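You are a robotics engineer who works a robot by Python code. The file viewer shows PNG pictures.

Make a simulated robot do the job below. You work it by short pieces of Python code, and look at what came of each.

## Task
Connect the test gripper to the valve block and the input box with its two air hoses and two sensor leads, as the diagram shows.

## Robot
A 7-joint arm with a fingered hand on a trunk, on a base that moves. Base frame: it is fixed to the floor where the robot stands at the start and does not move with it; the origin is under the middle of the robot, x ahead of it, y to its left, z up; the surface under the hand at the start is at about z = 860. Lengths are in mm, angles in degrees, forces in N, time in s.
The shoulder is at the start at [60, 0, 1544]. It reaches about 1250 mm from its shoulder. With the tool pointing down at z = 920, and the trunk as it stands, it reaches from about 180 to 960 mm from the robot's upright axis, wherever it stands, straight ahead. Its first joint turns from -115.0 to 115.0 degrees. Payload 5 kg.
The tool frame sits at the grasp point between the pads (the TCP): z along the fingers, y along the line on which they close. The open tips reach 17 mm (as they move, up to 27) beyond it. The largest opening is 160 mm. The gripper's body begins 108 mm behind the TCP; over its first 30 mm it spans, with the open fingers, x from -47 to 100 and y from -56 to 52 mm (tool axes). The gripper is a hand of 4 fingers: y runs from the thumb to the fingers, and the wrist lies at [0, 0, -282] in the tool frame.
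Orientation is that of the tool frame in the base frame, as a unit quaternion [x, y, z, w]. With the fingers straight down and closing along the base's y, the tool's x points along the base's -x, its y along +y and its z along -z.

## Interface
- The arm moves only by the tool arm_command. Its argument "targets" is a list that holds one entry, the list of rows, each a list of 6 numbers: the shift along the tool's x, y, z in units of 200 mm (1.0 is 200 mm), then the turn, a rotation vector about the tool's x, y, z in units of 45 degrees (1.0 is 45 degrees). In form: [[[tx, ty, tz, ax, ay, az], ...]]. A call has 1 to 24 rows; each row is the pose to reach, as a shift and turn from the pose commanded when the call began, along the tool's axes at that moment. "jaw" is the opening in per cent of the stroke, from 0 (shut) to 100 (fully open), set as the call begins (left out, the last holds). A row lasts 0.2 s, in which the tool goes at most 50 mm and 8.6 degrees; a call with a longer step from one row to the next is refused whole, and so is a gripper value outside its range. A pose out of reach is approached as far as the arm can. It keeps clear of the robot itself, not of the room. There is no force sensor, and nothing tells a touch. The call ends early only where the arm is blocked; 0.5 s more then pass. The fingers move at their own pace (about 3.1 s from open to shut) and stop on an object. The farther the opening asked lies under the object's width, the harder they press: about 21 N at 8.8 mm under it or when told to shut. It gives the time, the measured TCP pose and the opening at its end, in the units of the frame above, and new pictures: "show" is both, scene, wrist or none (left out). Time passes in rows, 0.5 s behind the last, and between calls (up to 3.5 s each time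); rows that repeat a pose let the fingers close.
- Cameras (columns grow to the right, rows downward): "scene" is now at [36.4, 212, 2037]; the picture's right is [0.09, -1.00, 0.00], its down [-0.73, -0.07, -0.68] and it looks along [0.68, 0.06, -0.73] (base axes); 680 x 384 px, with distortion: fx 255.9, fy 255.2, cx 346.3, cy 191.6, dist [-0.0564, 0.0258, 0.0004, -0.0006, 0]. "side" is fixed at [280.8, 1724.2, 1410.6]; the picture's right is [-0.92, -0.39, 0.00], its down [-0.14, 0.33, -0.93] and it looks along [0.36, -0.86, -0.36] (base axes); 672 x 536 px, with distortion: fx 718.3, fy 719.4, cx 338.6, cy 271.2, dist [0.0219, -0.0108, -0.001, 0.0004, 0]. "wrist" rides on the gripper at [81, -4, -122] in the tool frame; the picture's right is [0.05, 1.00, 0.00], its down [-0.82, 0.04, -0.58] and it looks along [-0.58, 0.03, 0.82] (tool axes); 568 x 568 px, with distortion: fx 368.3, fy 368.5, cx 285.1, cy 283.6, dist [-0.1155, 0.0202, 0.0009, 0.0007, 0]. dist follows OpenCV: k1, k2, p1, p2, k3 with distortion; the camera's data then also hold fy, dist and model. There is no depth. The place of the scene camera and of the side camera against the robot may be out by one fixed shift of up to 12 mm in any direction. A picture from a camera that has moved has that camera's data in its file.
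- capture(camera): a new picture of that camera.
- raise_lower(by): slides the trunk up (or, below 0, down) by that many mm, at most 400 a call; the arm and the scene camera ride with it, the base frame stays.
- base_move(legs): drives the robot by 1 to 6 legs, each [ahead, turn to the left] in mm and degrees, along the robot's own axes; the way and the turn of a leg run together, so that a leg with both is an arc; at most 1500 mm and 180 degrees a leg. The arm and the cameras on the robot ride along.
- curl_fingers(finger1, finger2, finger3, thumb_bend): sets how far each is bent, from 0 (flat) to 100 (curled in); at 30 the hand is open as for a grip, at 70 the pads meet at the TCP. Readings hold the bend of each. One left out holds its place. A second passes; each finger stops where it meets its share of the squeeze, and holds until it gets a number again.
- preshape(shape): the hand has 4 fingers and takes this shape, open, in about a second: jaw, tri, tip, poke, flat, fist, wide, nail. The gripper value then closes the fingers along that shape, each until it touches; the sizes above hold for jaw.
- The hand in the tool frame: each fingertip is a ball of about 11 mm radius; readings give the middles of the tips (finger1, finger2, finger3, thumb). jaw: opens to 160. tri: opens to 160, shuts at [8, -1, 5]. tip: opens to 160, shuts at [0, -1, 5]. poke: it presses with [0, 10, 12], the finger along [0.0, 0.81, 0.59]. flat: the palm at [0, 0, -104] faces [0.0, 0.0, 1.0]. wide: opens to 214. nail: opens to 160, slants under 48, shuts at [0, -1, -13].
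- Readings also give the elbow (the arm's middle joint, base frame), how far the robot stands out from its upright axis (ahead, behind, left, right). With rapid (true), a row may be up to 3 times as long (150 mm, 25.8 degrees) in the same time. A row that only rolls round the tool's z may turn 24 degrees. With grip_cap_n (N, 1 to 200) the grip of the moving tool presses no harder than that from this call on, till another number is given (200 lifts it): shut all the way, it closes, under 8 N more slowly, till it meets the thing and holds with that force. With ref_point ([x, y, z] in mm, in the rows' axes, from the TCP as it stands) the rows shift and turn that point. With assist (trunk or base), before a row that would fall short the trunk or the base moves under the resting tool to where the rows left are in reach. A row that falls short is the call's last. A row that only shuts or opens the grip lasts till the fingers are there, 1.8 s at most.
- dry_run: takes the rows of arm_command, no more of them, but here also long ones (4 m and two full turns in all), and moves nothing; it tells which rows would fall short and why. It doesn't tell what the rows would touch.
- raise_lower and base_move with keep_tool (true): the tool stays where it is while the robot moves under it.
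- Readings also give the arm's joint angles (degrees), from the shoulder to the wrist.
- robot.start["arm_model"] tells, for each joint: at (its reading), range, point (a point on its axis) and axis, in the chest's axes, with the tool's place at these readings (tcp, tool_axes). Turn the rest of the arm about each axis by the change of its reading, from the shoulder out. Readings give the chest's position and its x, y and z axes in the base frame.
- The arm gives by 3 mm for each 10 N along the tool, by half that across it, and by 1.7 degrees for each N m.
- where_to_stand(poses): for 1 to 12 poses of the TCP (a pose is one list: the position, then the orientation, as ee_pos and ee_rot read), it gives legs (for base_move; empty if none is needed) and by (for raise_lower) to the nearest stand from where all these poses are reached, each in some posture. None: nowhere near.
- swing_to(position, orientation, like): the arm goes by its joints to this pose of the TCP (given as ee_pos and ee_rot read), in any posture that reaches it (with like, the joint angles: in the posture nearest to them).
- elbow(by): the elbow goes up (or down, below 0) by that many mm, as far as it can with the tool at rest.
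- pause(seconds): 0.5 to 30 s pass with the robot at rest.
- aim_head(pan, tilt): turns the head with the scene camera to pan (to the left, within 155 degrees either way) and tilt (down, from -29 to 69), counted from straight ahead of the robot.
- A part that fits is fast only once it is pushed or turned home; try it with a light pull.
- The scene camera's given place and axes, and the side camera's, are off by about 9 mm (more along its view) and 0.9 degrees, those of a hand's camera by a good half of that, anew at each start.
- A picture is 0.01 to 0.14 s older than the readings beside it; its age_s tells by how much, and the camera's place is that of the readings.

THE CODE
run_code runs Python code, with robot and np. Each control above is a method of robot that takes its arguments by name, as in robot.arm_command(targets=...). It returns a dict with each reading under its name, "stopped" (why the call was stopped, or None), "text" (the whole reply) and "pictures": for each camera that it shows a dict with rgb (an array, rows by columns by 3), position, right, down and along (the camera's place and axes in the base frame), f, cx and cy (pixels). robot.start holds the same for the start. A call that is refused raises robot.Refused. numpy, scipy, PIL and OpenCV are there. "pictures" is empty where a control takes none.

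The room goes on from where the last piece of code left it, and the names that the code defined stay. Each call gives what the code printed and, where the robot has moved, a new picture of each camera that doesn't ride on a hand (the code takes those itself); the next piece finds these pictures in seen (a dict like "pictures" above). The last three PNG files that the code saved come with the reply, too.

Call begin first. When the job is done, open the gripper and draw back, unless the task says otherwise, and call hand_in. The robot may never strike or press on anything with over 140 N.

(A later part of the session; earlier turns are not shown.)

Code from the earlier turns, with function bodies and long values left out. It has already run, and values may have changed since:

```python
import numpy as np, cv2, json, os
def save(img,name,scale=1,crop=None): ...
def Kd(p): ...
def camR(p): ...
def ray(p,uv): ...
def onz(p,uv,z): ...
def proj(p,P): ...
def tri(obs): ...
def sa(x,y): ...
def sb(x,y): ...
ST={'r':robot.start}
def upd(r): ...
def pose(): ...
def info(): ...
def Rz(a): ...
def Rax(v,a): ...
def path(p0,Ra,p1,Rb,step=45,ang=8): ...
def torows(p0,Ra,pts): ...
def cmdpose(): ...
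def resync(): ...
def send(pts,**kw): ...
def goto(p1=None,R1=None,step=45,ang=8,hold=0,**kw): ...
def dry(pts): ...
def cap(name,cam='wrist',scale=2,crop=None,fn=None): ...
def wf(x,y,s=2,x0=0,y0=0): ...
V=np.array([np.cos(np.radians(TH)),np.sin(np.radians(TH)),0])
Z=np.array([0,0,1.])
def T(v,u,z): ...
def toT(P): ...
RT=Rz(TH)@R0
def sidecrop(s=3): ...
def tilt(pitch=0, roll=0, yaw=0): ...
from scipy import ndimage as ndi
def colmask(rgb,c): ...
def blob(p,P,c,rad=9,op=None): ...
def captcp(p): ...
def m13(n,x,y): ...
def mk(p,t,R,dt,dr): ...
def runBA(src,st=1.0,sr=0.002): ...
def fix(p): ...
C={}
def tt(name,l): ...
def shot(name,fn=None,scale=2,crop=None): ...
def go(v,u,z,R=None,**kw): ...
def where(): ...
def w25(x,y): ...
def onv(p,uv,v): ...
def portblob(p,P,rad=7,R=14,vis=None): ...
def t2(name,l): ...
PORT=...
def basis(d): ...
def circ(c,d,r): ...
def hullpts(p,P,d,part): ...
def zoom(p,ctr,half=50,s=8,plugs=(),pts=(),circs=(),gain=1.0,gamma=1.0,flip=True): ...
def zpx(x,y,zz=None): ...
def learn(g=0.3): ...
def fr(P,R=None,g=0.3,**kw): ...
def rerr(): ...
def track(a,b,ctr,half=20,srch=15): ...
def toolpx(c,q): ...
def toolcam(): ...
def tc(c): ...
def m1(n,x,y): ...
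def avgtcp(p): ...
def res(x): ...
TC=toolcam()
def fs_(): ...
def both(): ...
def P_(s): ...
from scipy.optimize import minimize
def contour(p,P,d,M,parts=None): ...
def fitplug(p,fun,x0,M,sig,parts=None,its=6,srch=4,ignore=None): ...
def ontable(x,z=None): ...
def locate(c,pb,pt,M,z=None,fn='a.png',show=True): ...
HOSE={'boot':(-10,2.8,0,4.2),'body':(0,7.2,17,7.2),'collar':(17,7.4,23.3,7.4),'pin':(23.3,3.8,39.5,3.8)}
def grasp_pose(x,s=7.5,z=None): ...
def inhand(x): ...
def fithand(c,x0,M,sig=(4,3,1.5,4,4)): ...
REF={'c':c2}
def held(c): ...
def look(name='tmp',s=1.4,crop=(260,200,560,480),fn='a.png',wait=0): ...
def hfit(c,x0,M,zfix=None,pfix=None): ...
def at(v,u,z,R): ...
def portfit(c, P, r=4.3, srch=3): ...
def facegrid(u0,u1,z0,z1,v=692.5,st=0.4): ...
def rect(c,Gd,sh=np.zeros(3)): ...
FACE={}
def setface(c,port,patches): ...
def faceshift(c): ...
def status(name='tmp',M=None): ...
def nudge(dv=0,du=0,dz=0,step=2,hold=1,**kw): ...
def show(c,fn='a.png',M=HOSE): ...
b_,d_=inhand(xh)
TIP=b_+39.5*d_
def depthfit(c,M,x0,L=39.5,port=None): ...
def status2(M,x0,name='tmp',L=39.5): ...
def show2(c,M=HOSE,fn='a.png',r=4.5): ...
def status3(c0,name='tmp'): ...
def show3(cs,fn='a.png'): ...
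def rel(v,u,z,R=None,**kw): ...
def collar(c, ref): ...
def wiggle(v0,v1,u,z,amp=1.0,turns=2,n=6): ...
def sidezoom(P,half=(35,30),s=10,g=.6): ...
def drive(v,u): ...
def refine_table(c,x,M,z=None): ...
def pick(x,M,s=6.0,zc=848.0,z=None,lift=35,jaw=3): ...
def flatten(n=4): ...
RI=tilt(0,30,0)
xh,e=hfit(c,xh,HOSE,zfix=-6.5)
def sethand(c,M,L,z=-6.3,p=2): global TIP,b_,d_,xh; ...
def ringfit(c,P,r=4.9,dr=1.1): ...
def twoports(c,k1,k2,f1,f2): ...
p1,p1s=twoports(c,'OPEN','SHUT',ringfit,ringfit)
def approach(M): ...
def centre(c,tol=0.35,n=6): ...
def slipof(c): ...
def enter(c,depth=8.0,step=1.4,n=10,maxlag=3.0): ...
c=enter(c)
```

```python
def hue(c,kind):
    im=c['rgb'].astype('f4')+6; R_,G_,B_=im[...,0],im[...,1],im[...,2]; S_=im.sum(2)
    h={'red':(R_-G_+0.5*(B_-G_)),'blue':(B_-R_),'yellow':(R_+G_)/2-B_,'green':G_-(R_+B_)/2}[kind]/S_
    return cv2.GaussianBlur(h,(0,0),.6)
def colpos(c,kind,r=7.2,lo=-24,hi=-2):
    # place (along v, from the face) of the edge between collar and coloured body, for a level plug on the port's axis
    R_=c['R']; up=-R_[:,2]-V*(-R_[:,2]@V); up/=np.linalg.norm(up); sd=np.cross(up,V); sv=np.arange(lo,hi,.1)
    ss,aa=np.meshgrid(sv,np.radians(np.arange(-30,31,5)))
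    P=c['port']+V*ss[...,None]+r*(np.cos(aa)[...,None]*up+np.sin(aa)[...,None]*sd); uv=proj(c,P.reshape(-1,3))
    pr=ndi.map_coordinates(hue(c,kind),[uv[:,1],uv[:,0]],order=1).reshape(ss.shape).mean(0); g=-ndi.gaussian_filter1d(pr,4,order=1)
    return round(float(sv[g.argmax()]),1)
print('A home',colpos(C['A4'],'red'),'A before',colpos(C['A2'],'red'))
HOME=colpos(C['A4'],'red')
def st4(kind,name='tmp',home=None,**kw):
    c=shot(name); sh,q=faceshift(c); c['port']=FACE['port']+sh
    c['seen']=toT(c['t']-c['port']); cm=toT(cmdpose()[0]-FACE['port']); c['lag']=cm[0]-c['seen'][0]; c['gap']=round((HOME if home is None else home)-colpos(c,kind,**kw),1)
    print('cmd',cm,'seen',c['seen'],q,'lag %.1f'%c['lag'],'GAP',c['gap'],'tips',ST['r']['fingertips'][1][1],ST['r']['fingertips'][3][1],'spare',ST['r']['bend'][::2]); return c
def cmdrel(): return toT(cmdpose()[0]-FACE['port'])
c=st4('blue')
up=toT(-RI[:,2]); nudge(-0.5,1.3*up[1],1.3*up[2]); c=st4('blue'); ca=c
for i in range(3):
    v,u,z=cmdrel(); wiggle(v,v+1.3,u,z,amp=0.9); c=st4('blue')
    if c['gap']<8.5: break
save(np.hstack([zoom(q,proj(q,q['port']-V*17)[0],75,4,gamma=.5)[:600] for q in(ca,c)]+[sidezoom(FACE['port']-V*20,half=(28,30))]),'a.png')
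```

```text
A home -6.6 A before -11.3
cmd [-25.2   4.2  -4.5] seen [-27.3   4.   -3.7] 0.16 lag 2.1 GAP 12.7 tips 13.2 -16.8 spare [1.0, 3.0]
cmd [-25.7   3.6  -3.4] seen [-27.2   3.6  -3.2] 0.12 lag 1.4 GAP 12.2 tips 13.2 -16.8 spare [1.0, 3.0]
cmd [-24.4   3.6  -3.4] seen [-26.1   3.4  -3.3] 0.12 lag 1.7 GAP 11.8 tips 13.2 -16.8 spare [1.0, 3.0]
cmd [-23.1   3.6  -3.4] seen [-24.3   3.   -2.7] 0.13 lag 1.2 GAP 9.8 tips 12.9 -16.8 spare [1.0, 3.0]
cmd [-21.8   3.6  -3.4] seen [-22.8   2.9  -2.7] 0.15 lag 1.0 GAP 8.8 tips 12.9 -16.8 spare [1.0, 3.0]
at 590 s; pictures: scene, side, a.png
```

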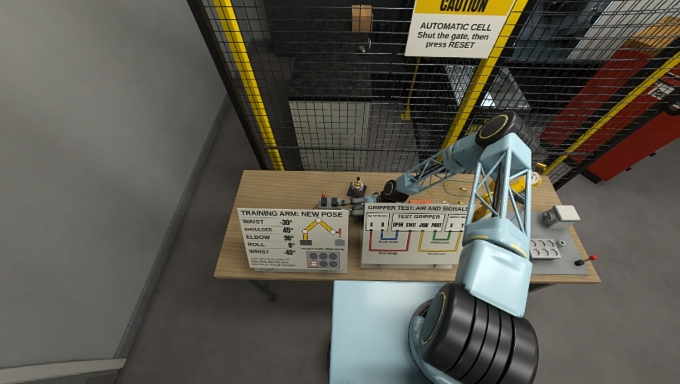

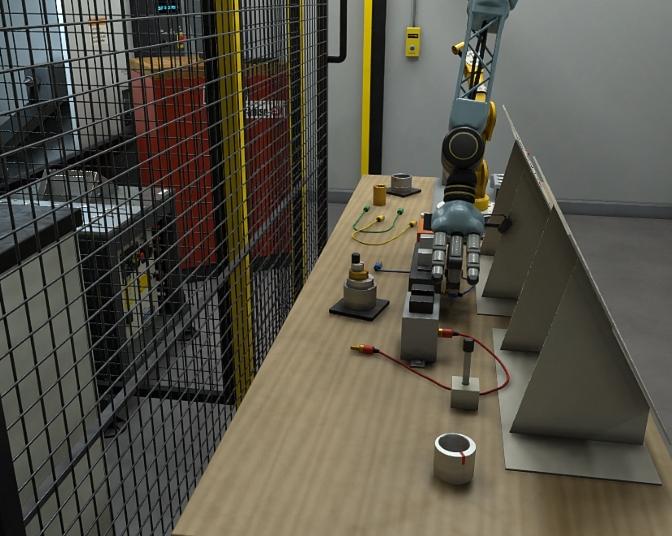

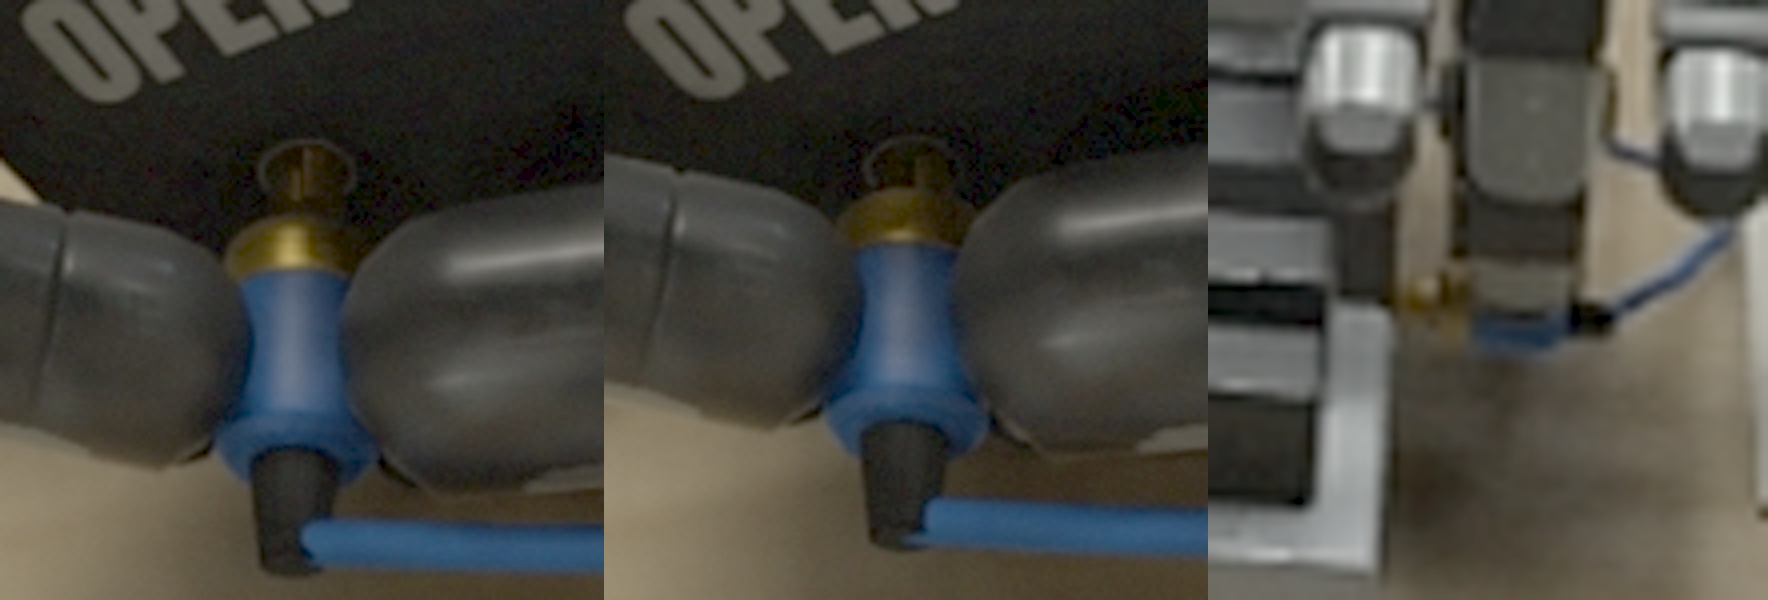

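```python
def axis_off(R,y=-0.44,z=-12.36):
    o=toT(-R@np.array([0,y,z])); return o[1],o[2]
def pair(cs,fn='a.png',g=.5):
    save(np.hstack([zoom(q,proj(q,q['port']-V*19)[0],75,4,gamma=g)[:600] for q in cs]+[sidezoom(FACE['port']-V*20,half=(28,30))]),fn)
def regrip(c,kind,roll,back=23.5,pitch=-2,home=None,**kw):
    gap=c['gap']; v,u,z=cmdrel(); R2=tilt(pitch,roll); u2,z2=axis_off(R2)
    rel(v-c['lag']*.6,u,z); goto(jaw=12,hold=6); c1=st4(kind,home=home,**kw)
    vb=-(back+c1['gap']+10.5)
    rel(vb,u,z,step=3); rel(vb,u2,z2,R2,step=2,ang=1,hold=1); c=st4(kind,home=home,**kw)
    v,u,z=cmdrel(); rel(v,u+(u2-c['seen'][1])*.8,z+(z2-c['seen'][2])*.8,hold=1)
    c=st4(kind,home=home,**kw); pair([c1,c]); return c
c=regrip(c,'blue',30)
```

```text
cmd [-22.4   3.6  -3.4] seen [-22.5   2.7  -2.9] 0.11 lag 0.1 GAP 8.9 tips 20.4 -21.6 spare [2.0, 2.0]
cmd [-42.9   6.6 -10.5] seen [-43.6   5.8  -9.8] 0.07 lag 0.7 GAP 9.2 tips 20.4 -21.6 spare [2.0, 2.0]
cmd [-42.9   7.2 -11.1] seen [-43.3   7.  -11.2] 0.07 lag 0.4 GAP 9.3 tips 20.4 -21.6 spare [2.0, 2.0]
at 596 s; pictures: scene, side, a.png
```

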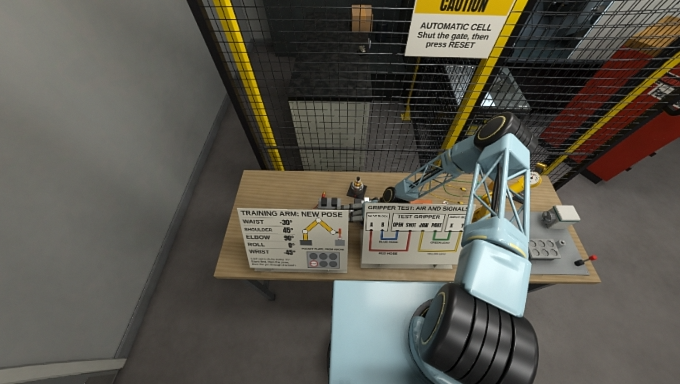

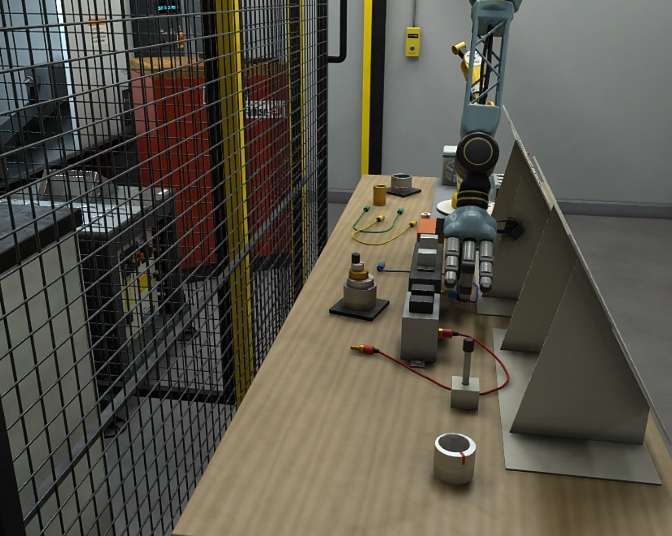

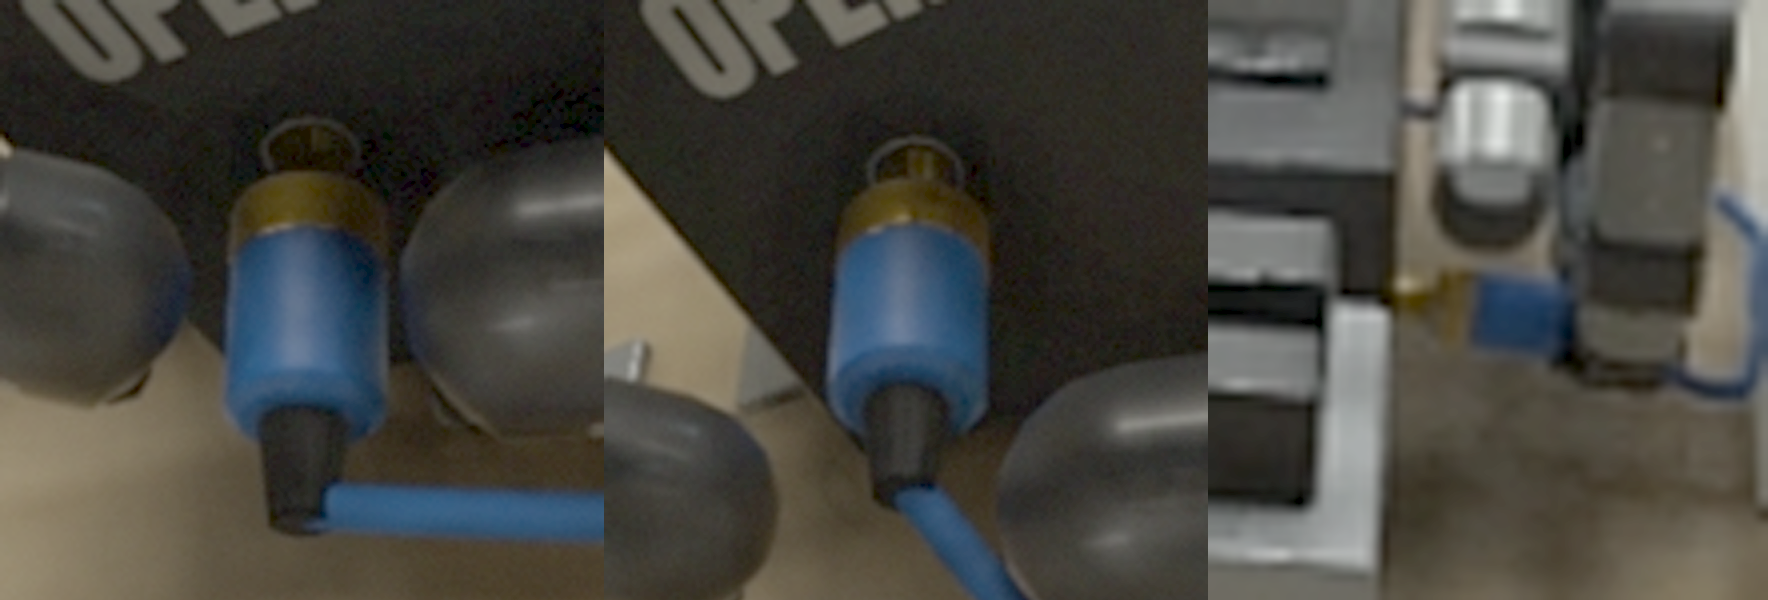

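```python
def pushhome(kind,jaw=2.5,n=12,home=None,maxlag=5.3,amp=1.0,**kw):
    goto(jaw=jaw,hold=8); c=st4(kind,home=home,**kw); ca=c; v,u,z=cmdrel(); hist=[]
    rel(v+4,u,z,step=2); v+=4; c=st4(kind,home=home,**kw)
    for i in range(n):
        tgt=min(v+2.2,c['seen'][0]+maxlag+.3)
        wiggle(v,tgt,u,z,amp=amp); v=tgt; c=st4(kind,home=home,**kw); hist.append((c['gap'],c['lag']))
        if len(hist)>1 and hist[-1][1]>maxlag-.8 and hist[-2][1]>maxlag-1.6 and hist[-2][0]-hist[-1][0]<0.3: break
        if c['gap']<-1.5 or ST['r']['fingertips'][1][1]-ST['r']['fingertips'][3][1]>32.5: break
    pair([ca,c]); return c
c=pushhome('blue')
```

```text
cmd [-42.9   7.2 -11.1] seen [-43.4   6.9 -11.1] 0.14 lag 0.5 GAP 9.1 tips 13.3 -14.0 spare [1.0, 2.0]
cmd [-38.9   7.2 -11.1] seen [-40.7   5.9 -10.8] 0.14 lag 1.8 GAP 7.7 tips 11.8 -15.3 spare [1.0, 2.0]
cmd [-36.7   7.2 -11.1] seen [-37.5   6.5 -11.2] 0.17 lag 0.8 GAP 7.0 tips 11.8 -15.3 spare [1.0, 2.0]
cmd [-34.5   7.2 -11.1] seen [-36.    6.6 -10.9] 0.19 lag 1.5 GAP 6.2 tips 11.8 -15.3 spare [1.0, 2.0]
cmd [-32.3   7.2 -11.1] seen [-34.4   5.8 -11.8] 0.2 lag 2.1 GAP 5.7 tips 11.8 -15.3 spare [1.0, 2.0]
cmd [-30.1   7.2 -11.1] seen [-33.5   6.1 -11.2] 0.2 lag 3.4 GAP 5.4 tips 11.8 -15.3 spare [1.0, 2.0]
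cmd [-27.9   7.2 -11.1] seen [-32.    6.6 -11.2] 0.21 lag 4.0 GAP 4.1 tips 13.2 -15.3 spare [1.0, 2.0]
cmd [-26.4   7.2 -11.1] seen [-29.9   6.4 -11.7] 0.23 lag 3.6 GAP 2.1 tips 13.6 -15.3 spare [1.0, 2.0]
cmd [-24.3   7.2 -11.1] seen [-28.6   6.4 -11.2] 0.24 lag 4.3 GAP 0.8 tips 13.6 -15.3 spare [1.0, 2.0]
cmd [-23.    7.2 -11.1] seen [-28.3   5.7 -11.2] 0.24 lag 5.3 GAP 0.4 tips 13.6 -15.3 spare [1.0, 2.0]
cmd [-22.7   7.2 -11.1] seen [-28.2   5.5 -11.4] 0.24 lag 5.5 GAP 0.4 tips 13.4 -15.3 spare [1.0, 2.0]
at 626 s; pictures: scene, side, a.png
```

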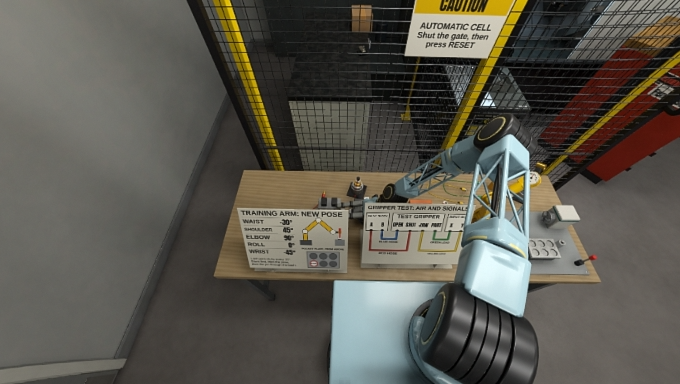

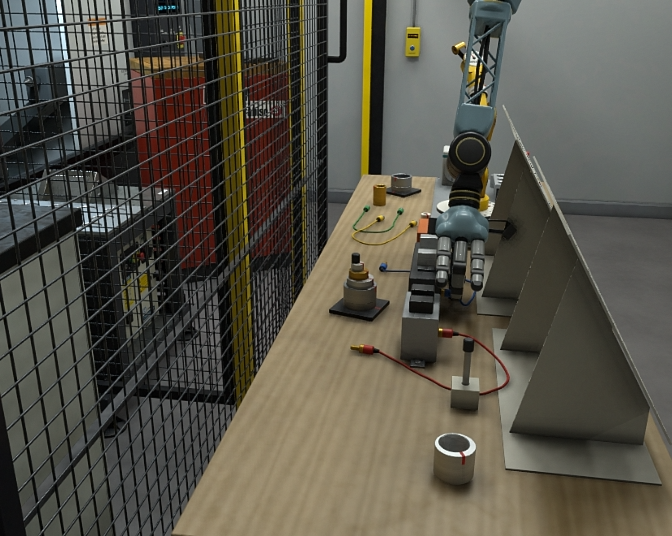

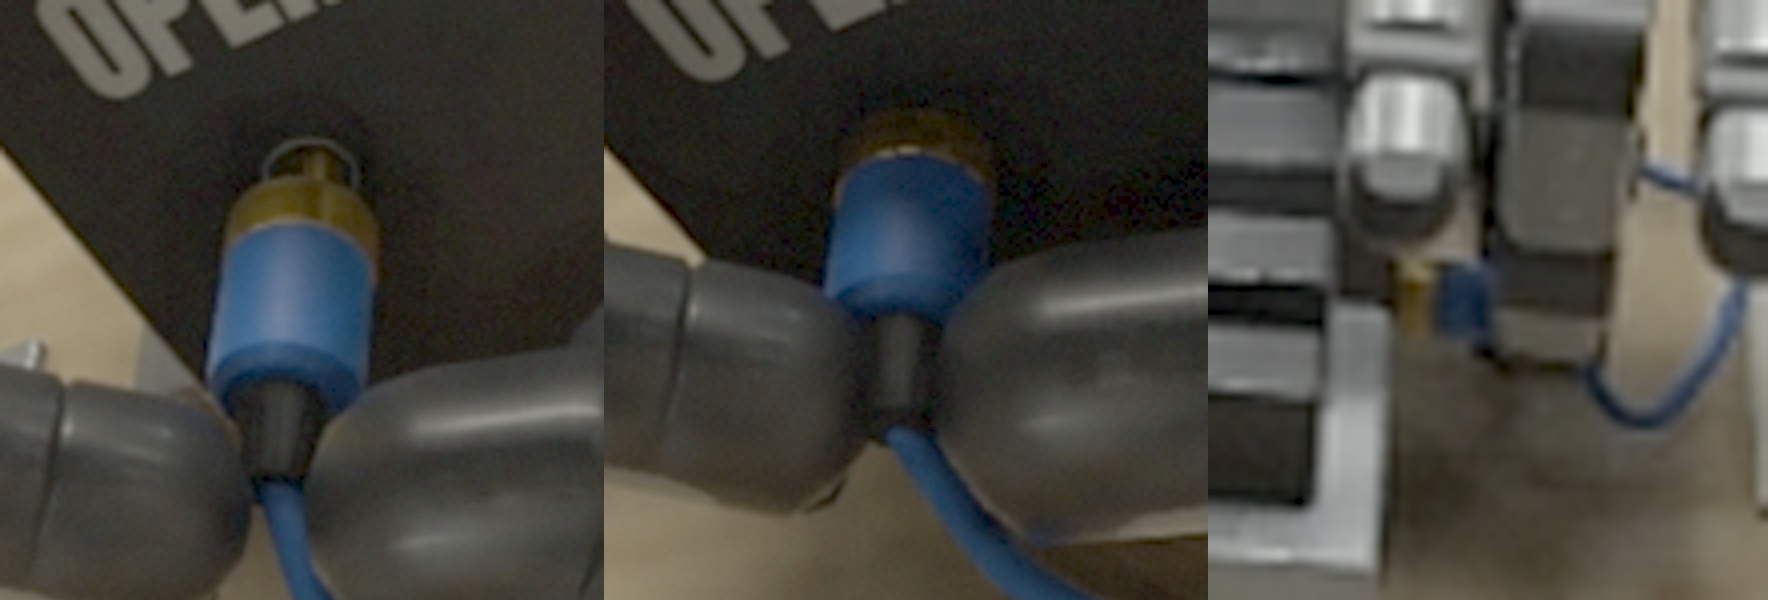

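```python
def letgo(kind,roll,name,home=None,**kw):
    v,u,z=cmdrel(); rel(-30,u,z,step=3); goto(jaw=15,hold=7); rel(-36,u,z,tilt(0,roll),step=3,ang=1); c=st4(kind,name,home=home,**kw)
    rel(-36,u,z+55,step=8); return c
c=letgo('blue',30,'O4')
fr(T(690,345,990),tilt(10,20),step=10,ang=3)
fr(T(760,300,1060),RT,step=15,ang=4)
fr(T(830,140,1040),tilt(0,0,-60),step=20,ang=6,jaw=16)
fr(T(835,135,960),tilt(0,0,-90),step=15,ang=6); c2=shot('b5'); where()
save(np.hstack([cv2.resize(c2['rgb'][::-1,::-1],None,fx=1.4,fy=1.4,interpolation=cv2.INTER_CUBIC)[:780],sidezoom(PORT['OPEN']-V*20,half=(40,65),s=6)]),'a.png')
```

```text
cmd [-36.    7.2 -11.1] seen [-35.1   6.7  -9.9] 0.08 lag -0.9 GAP 0.3 tips 23.2 -25.3 spare [1.0, 2.0]
T [835.5 134.5 960.3] err [ 0.3 -0.4  0.2] J [0.8, 73.1, -6.1, 83.1, 14.0, 24.8, -15.7] elbowT [ 613.6  184.  1644. ] w 25.5 t 640.0
at 640 s; pictures: scene, side, a.png
```

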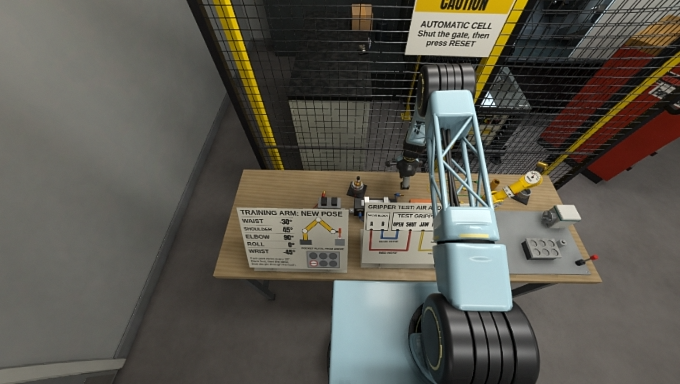

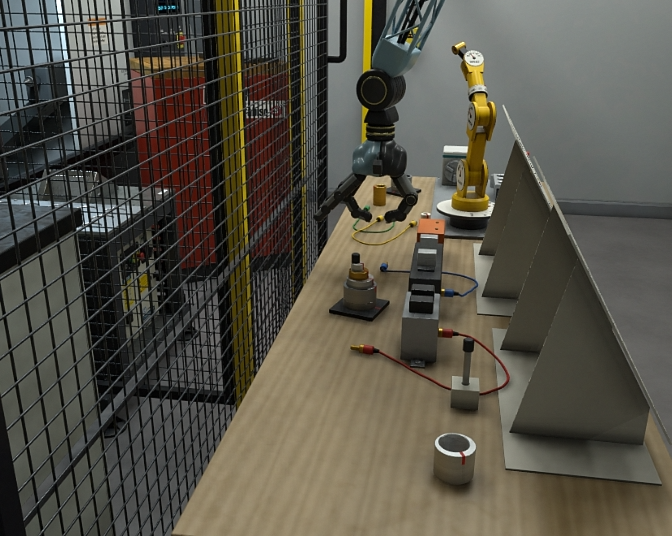

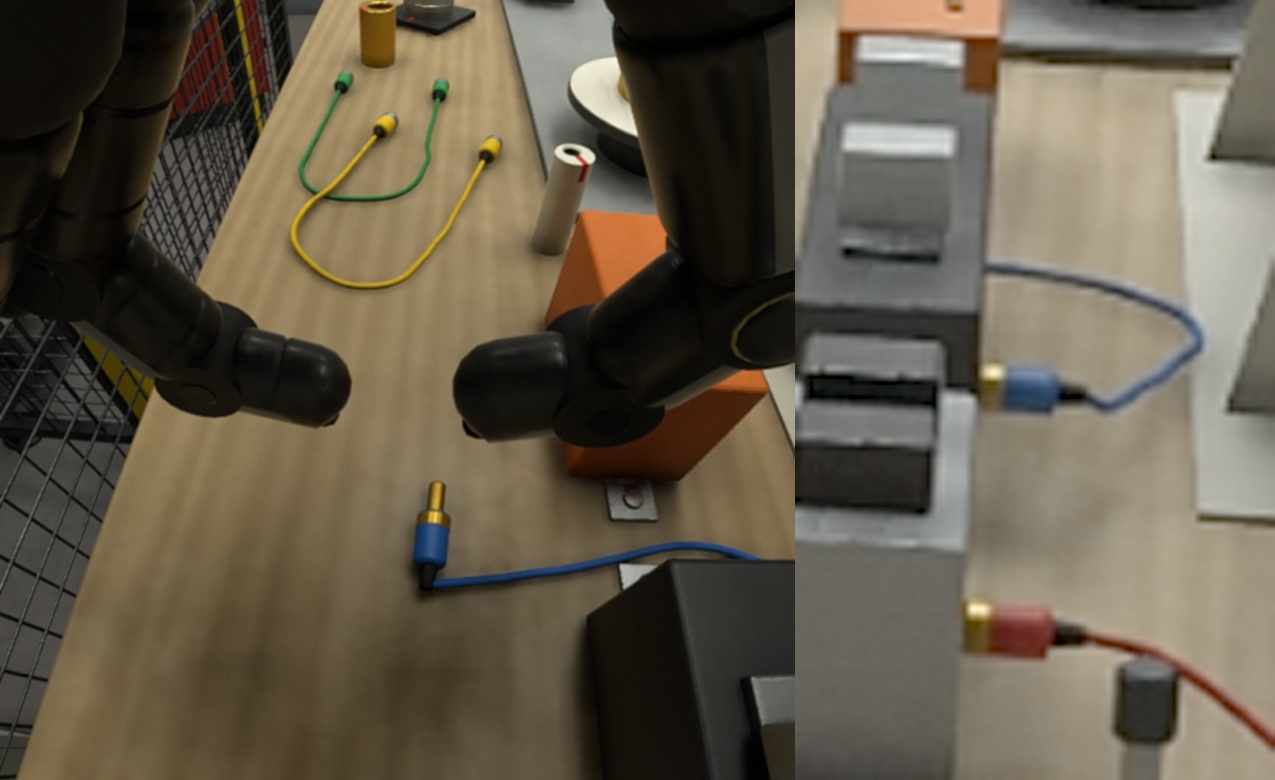

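```python
def pick(x,M,s=6.0,zc=848.3,z=None,lift=35,j1=6.2,j2=3):
    G,Rg=grasp_pose(x,s,z)
    fr(G+Z*895,Rg,step=12,ang=4); fr(G+Z*866,Rg,step=6)
    c=shot('pk0'); x2,e=refine_table(c,x,M,z); print('refit',x2,e)
    G2,Rg=grasp_pose(x2,s,z); corr=cmdpose()[0]-c['t']; corr[2]=0; G2=G2+corr; print('shift',toT(G2-G))
    goto(G2+Z*856,Rg,step=4); goto(G2+Z*zc,Rg,step=2,hold=1); c0=shot('pk1'); where()
    goto(jaw=j1,grip_cap_n=8,hold=7); fs_()
    goto(G2+Z*(zc+22),Rg,step=5); goto(jaw=j2,grip_cap_n=200,hold=8); fs_()
    goto(G2+Z*(zc+lift),Rg,step=7,hold=1)
    upd(robot.curl_fingers(finger1=0,finger3=0)); upd(robot.pause(seconds=1.5)); fs_()
    c1=shot('pk2'); REF['c']=c1
    xh,e=hfit(c1,[s,-1.5,-7,2,0],M,zfix=-6.5,pfix=2); print('in hand',xh,e)
    q=tc(c1); ct=proj(TC,[-5,0,-7])[0]
    save(np.hstack([zoom(c0,ct,70,3,gamma=.7),zoom(c1,ct,70,3,gamma=.7),zoom(q,ct,70,3,plugs=[(*inhand(xh),M)],gamma=.7)]),'a.png')
    return xh
c=C['b5']; x=locate(c,wf(430,565,1.4),wf(437,486,1.4),HOSE,show=False)
G,Rg=grasp_pose(x,6); fr(G+Z*940,Rg,step=12,ang=5)
xh=pick(x,HOSE)
```

```text
plug v,u,yaw [821.6 145.8 -95.1] (90, 0.01, 0.24)
refit [821.3 146.8 -94.9] (135, -0.01, 0.25)
shift [0.2 2.2 0. ]
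T [821.5 140.9 851.6] err [-0.1 -1.1  3.3] J [0.2, 83.9, -6.5, 76.0, 18.7, 21.3, -13.7] elbowT [ 622.9  191.6 1545.4] w 26.7 t 645.7
nail 9.1 [5.0, 73.0, 4.0, 58.0] [[30.0, 120.9, -11.5], [-0.3, 13.3, -11.8], [-30.2, 120.6, -10.6], [-0.5, -19.2, -14.5]]
nail 4.6 [1.0, 73.0, 2.0, 60.0] [[29.5, 125.1, -15.4], [-0.4, 11.7, -12.0], [-30.3, 124.3, -15.2], [-0.3, -14.7, -14.2]]
fingers 129.1 [0.0, 73.0, 0.0, 60.0] [[30.2, 126.0, -15.7], [-0.4, 11.7, -12.0], [-30.0, 126.4, -16.2], [-0.3, -14.7, -14.2]]
in hand [ 8.7 -2.7 -6.5  2.  -3.6] (23, -0.22, 0.56)
at 656 s; pictures: scene, side, a.png
```

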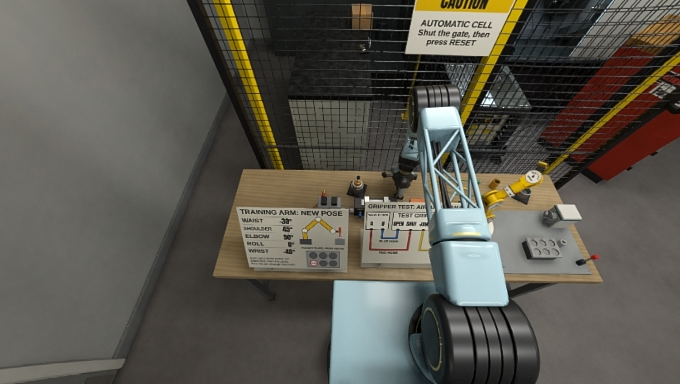

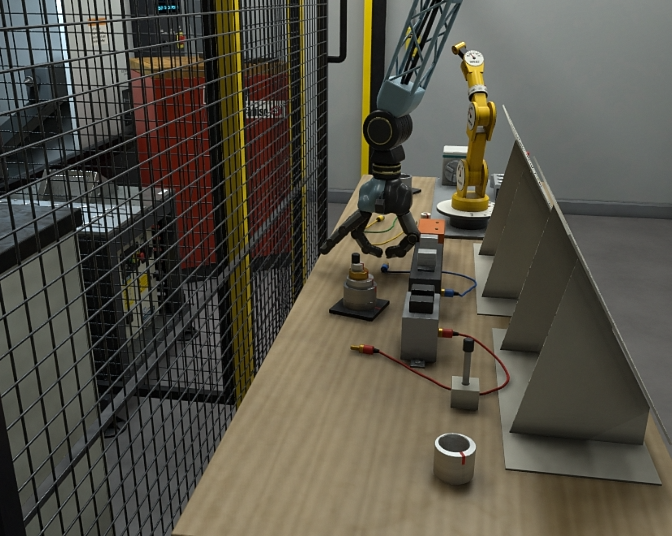

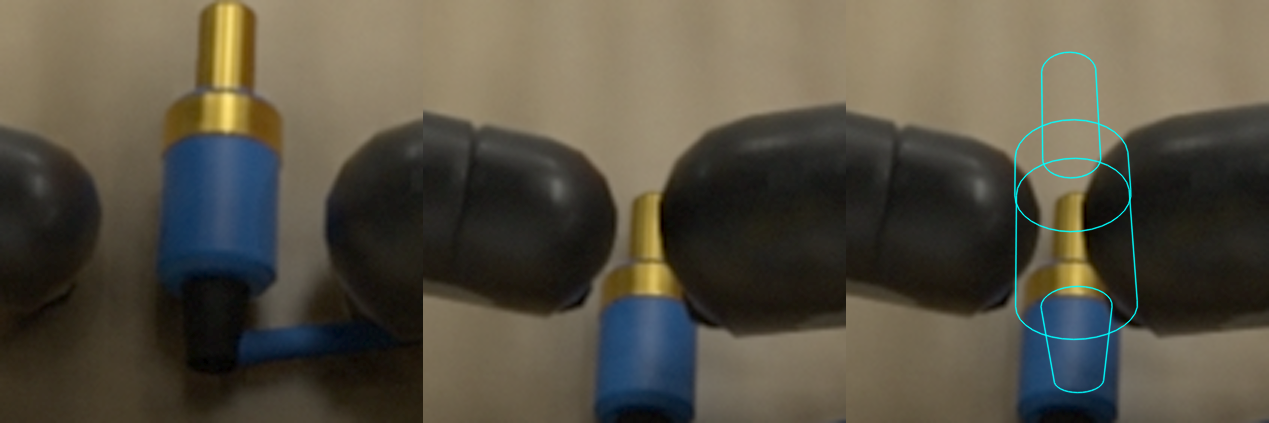

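```python
goto(jaw=16,hold=6); nudge(0,0,45,step=10); c=shot('b6')
x,e=refine_table(c,x,HOSE); print(x,e); P,d=ontable(x)
save(zoom(c,proj(c,P+d*5)[0],90,3,plugs=[(P,d,HOSE)],gamma=.8),'b.png')
xh=pick(x,HOSE,s=11.5)
```

```text
[820.9 145.2 -92.3] (43, 0.25, 0.8)
refit [821.7 144.4 -92.4] (31, -0.0, 0.34)
shift [ 1.2 -0.2  0. ]
T [822.9 134.3 848.7] err [0.9 0.8 0.4] J [1.2, 84.0, -5.9, 75.8, 16.6, 20.9, -15.0] elbowT [ 623.   183.5 1545. ] w 24.0 t 664.0
nail 10.4 [10.0, 72.0, 10.0, 58.0] [[29.5, 114.6, -7.2], [-0.3, 15.2, -11.8], [-30.3, 115.2, -6.6], [0.8, -18.5, -13.3]]
nail 8.0 [27.0, 73.0, 27.0, 58.0] [[29.8, 94.2, 4.8], [0.1, 14.1, -11.2], [-29.4, 94.9, 3.9], [0.5, -17.8, -14.0]]
fingers 129.3 [3.0, 73.0, 4.0, 58.0] [[30.4, 123.7, -14.0], [0.1, 14.1, -11.2], [-30.4, 122.5, -12.4], [0.5, -17.8, -14.0]]
in hand [15.  -1.3 -6.5  2.   0.8] (131, -0.21, 0.28)
at 673 s; pictures: scene, side, b.png, a.png
```

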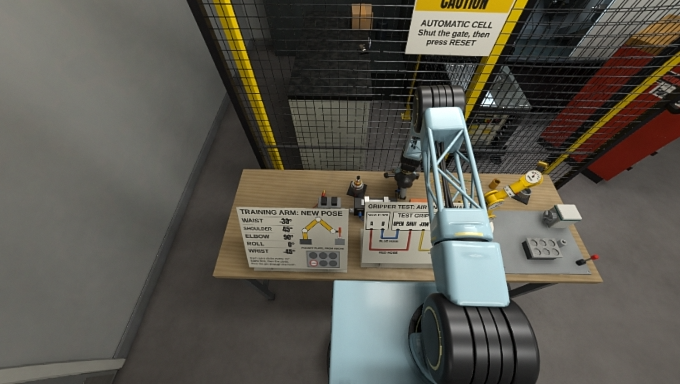

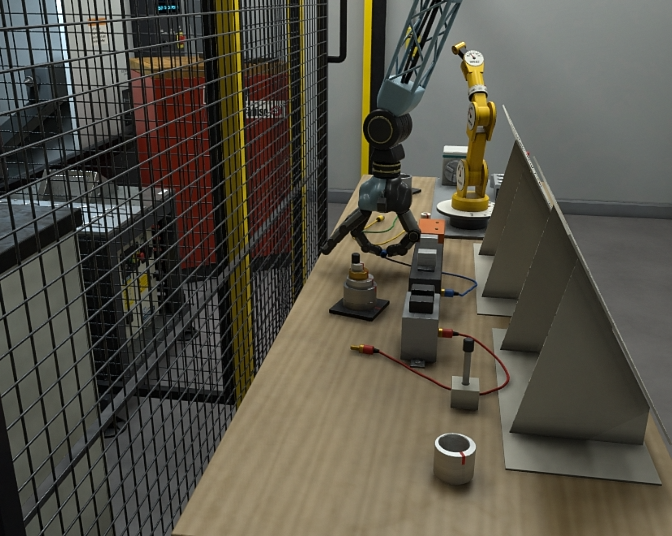

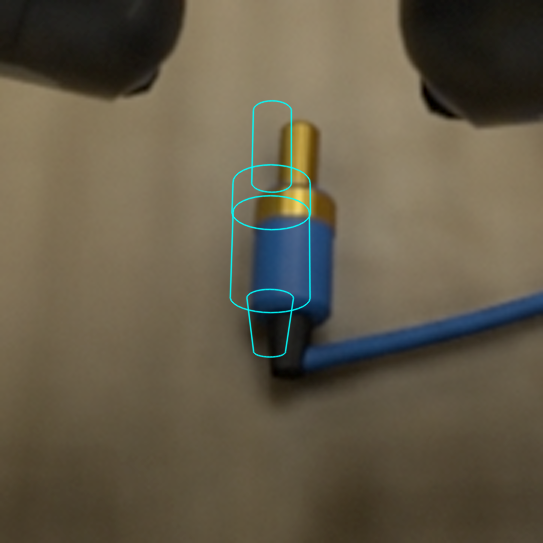

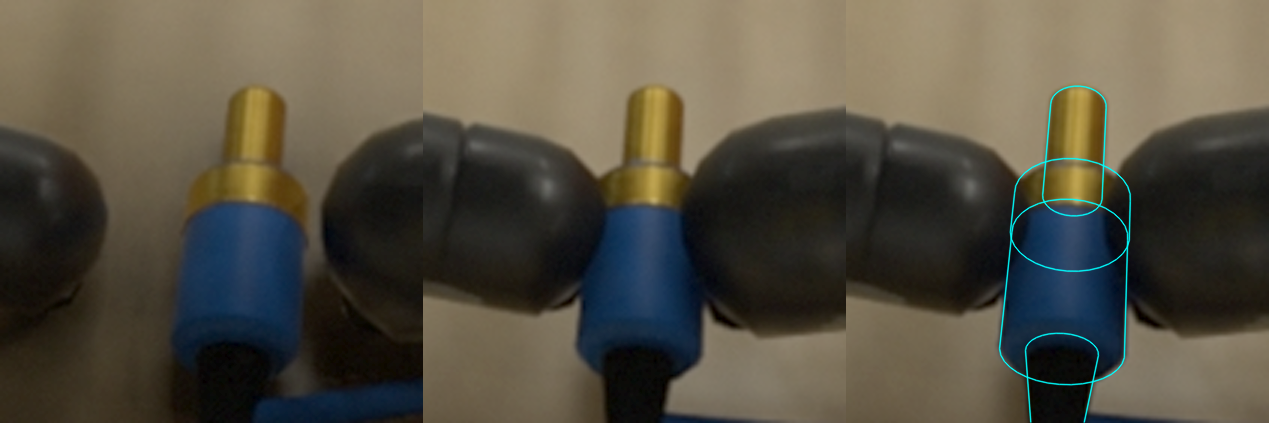

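```python
fr(T(825,134,930),None,step=10)
fr(T(828,132,930),RT,step=10,ang=5)
fr(T(828,132,851),RT,step=7); goto(jaw=16,hold=6)
fr(T(818,132,900),RT,step=10); upd(robot.pause(seconds=1)); c=shot('b7')
x,e=refine_table(c,[813,130.5,1],HOSE); print(x,e); P,d=ontable(x)
save(zoom(c,proj(c,P+d*5)[0],90,3,plugs=[(P,d,HOSE)],gamma=.8),'b.png')
```

```text
[814.1 130.3   0.6] (73, 0.45, 0.88)
at 687 s; pictures: scene, side, b.png
```

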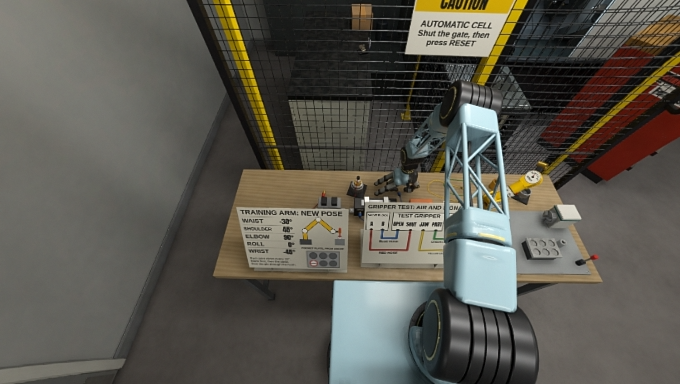

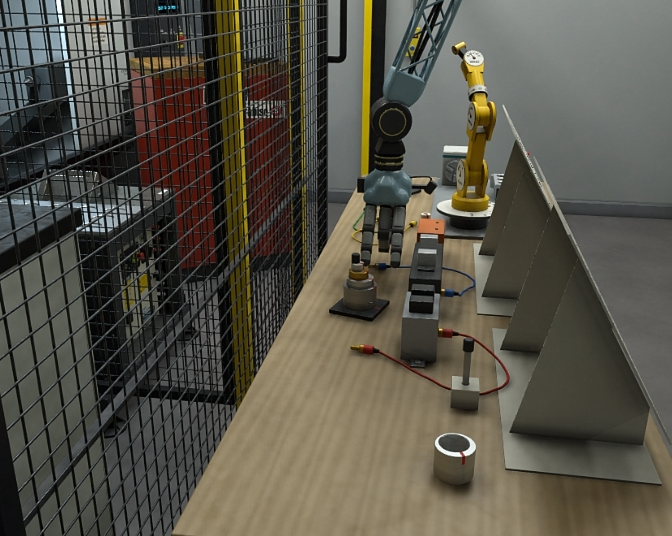

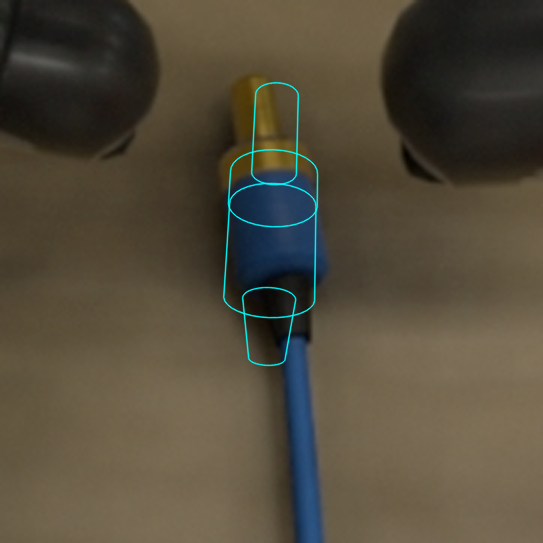

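```python
x=locate(c,zpx(285,282),zpx(250,88),HOSE,show=False)
G,Rg=grasp_pose(x,6); fr(G+Z*900,Rg,step=12,ang=5)
xh=pick(x,HOSE,s=5.5)
```

```text
plug v,u,yaw [816.6 127.8  11.4] (132, 0.26, 0.43)
refit [816.3 128.6  11.5] (131, 0.01, 0.25)
shift [ 0.1 -0.3  0. ]
T [821.2 128.7 849.4] err [-0.8 -0.4  1.1] J [12.6, 84.7, 10.3, 75.6, -27.8, 22.2, -86.9] elbowT [ 612.5   94.4 1542.8] w 25.6 t 692.6
nail 10.7 [5.0, 73.0, 4.0, 57.0] [[29.6, 119.9, -9.7], [-0.2, 15.2, -12.2], [-29.2, 121.5, -11.4], [-0.6, -19.5, -14.2]]
nail 8.2 [19.0, 73.0, 25.0, 58.0] [[30.5, 102.6, 1.6], [0.6, 13.0, -12.1], [-29.8, 98.0, 3.5], [0.0, -17.4, -13.9]]
fingers 115.4 [15.0, 73.0, 4.0, 58.0] [[29.6, 107.7, 0.0], [0.6, 13.0, -12.1], [-29.6, 123.1, -13.6], [0.0, -17.4, -13.9]]
in hand [ 4.  -1.9 -6.5  2.   0.4] (106, -0.27, 0.36)
at 702 s; pictures: scene, side, a.png
```

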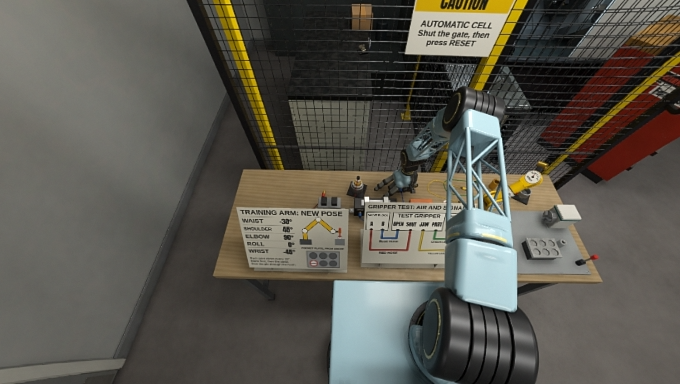

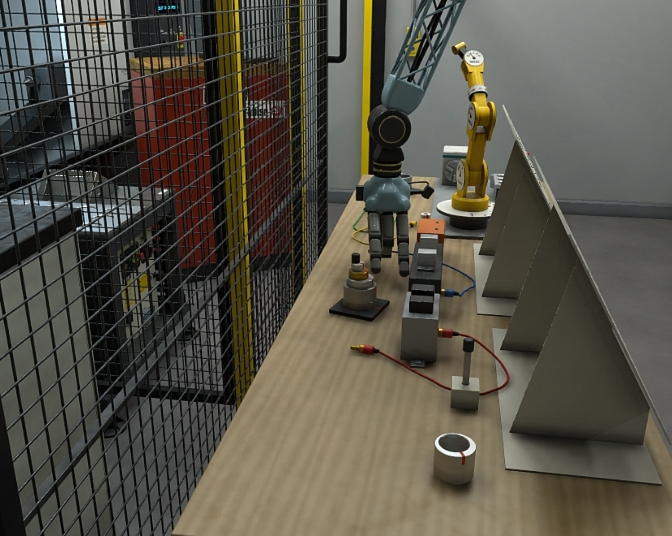

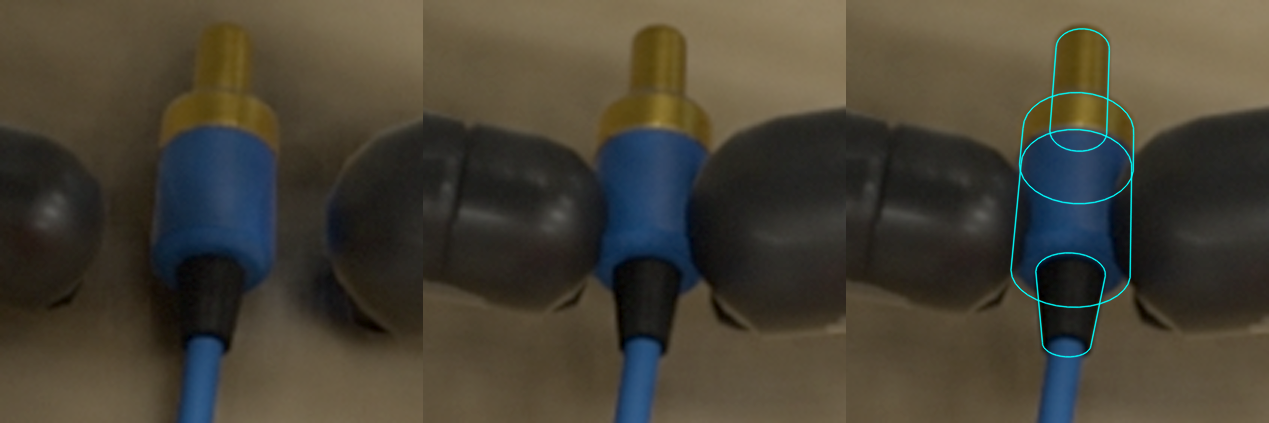

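```python
fr(T(800,130,975),RT,step=8,ang=3)
fr(T(700,135,1010),tilt(8),step=8,ang=3)
fr(T(680,240,1040),tilt(12),step=8,ang=3)
fr(T(672,400,1050),tilt(12),step=8)
fr(T(668,520,1030),tilt(8),step=8)
c=look(wait=1,crop=(370,150,590,420),s=1.3)
```

```text
held [-0.08, -0.46, 0.97]
T [ 668.1  520.4 1029.6] err [-0.   0.4 -0.2] J [-20.8, 64.2, 10.8, 96.1, -13.5, 28.1, -51.4] elbowT [ 556.7  373.3 1721.7] w 115.4 t 721.4
at 721 s; pictures: scene, side, a.png
```

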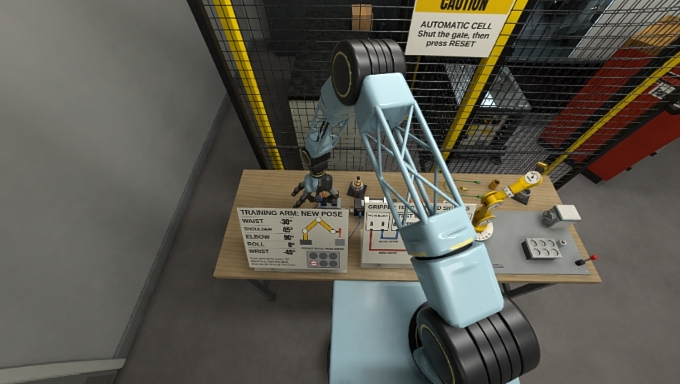

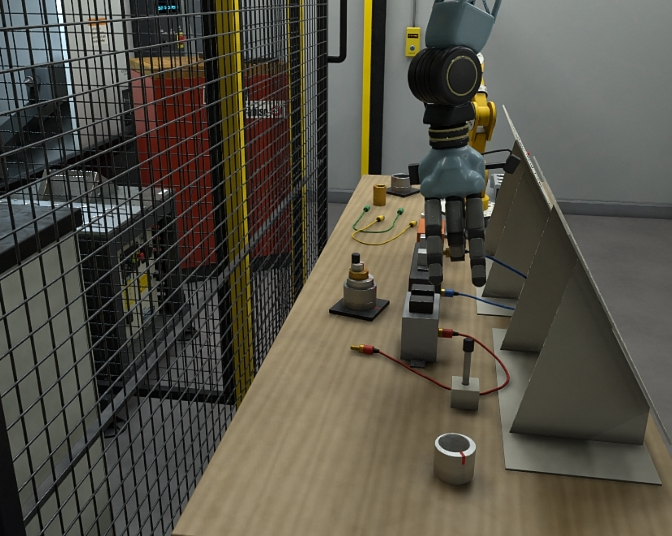

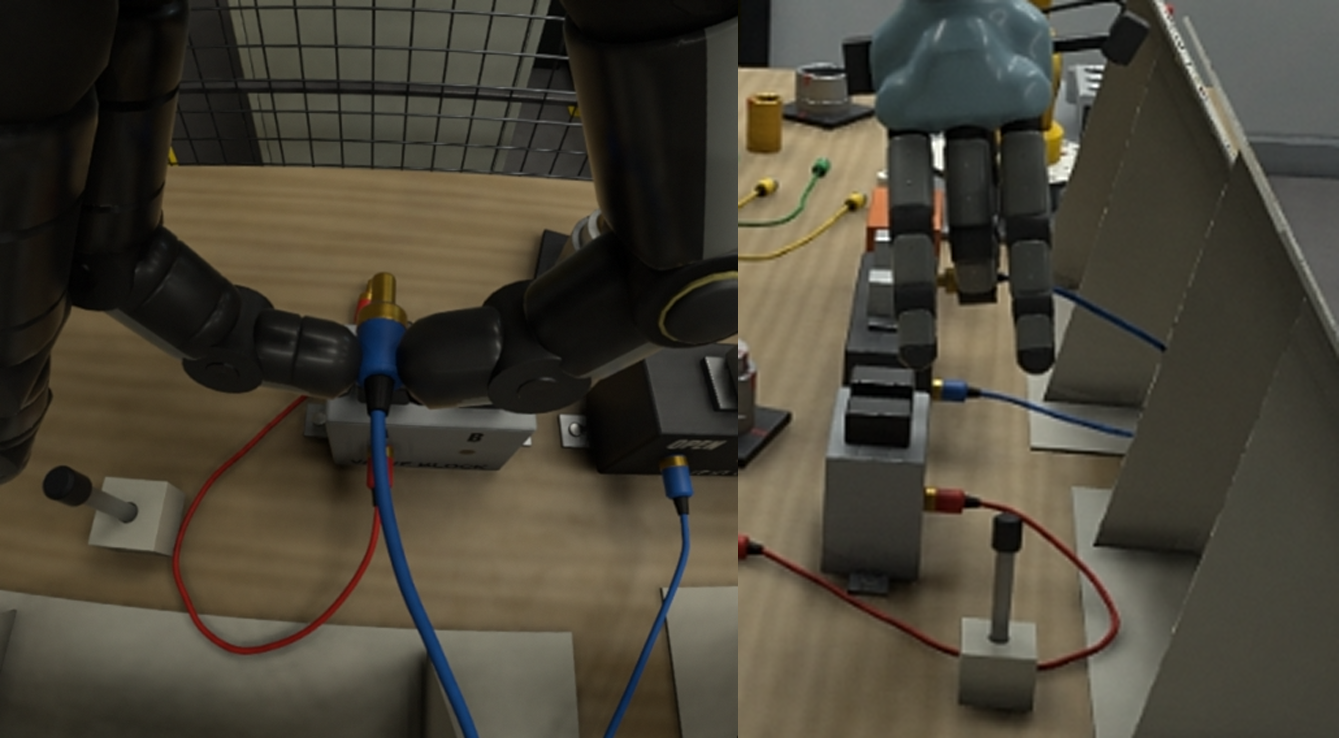

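```python
sethand(c,HOSE,39.5,z=-6.8)
RI=tilt(0,25,0)
fr(T(660,470,985),tilt(4,15),step=7,ang=3)
fr(at(683,466,925,RI),RI,step=6,ang=2)
fr(at(681,466,891,RI),RI,step=4,ang=1)
c=look('B0',wait=.5,crop=(380,120,600,420),s=1.3,fn='b.png')
sethand(c,HOSE,39.5,z=-6.8); REF['c']=c
pB,rB,eB=portfit(c,PORT['B'],srch=4); print(toT(pB),rB,eB)
```

```text
in hand [ 3.3 -1.7 -6.8  2.   0.3] (101, -0.01, 0.46) tip [-36.1  -1.9  -5.4]
held [0.48, 1.08, 0.91]
T [644.2 470.8 886. ] err [-0.4  0.6 -0.6] J [5.6, 82.7, 24.1, 101.5, -23.5, -2.4, -68.7] elbowT [ 623.1  162.9 1565.6] w 115.3 t 730.4
in hand [ 3.6 -1.8 -6.8  2.   0.4] (97, -0.02, 0.47) tip [-35.9  -2.   -5.4]
[692.5 467.7 889.5] 4.62 0.07
at 730 s; pictures: scene, side, b.png
```

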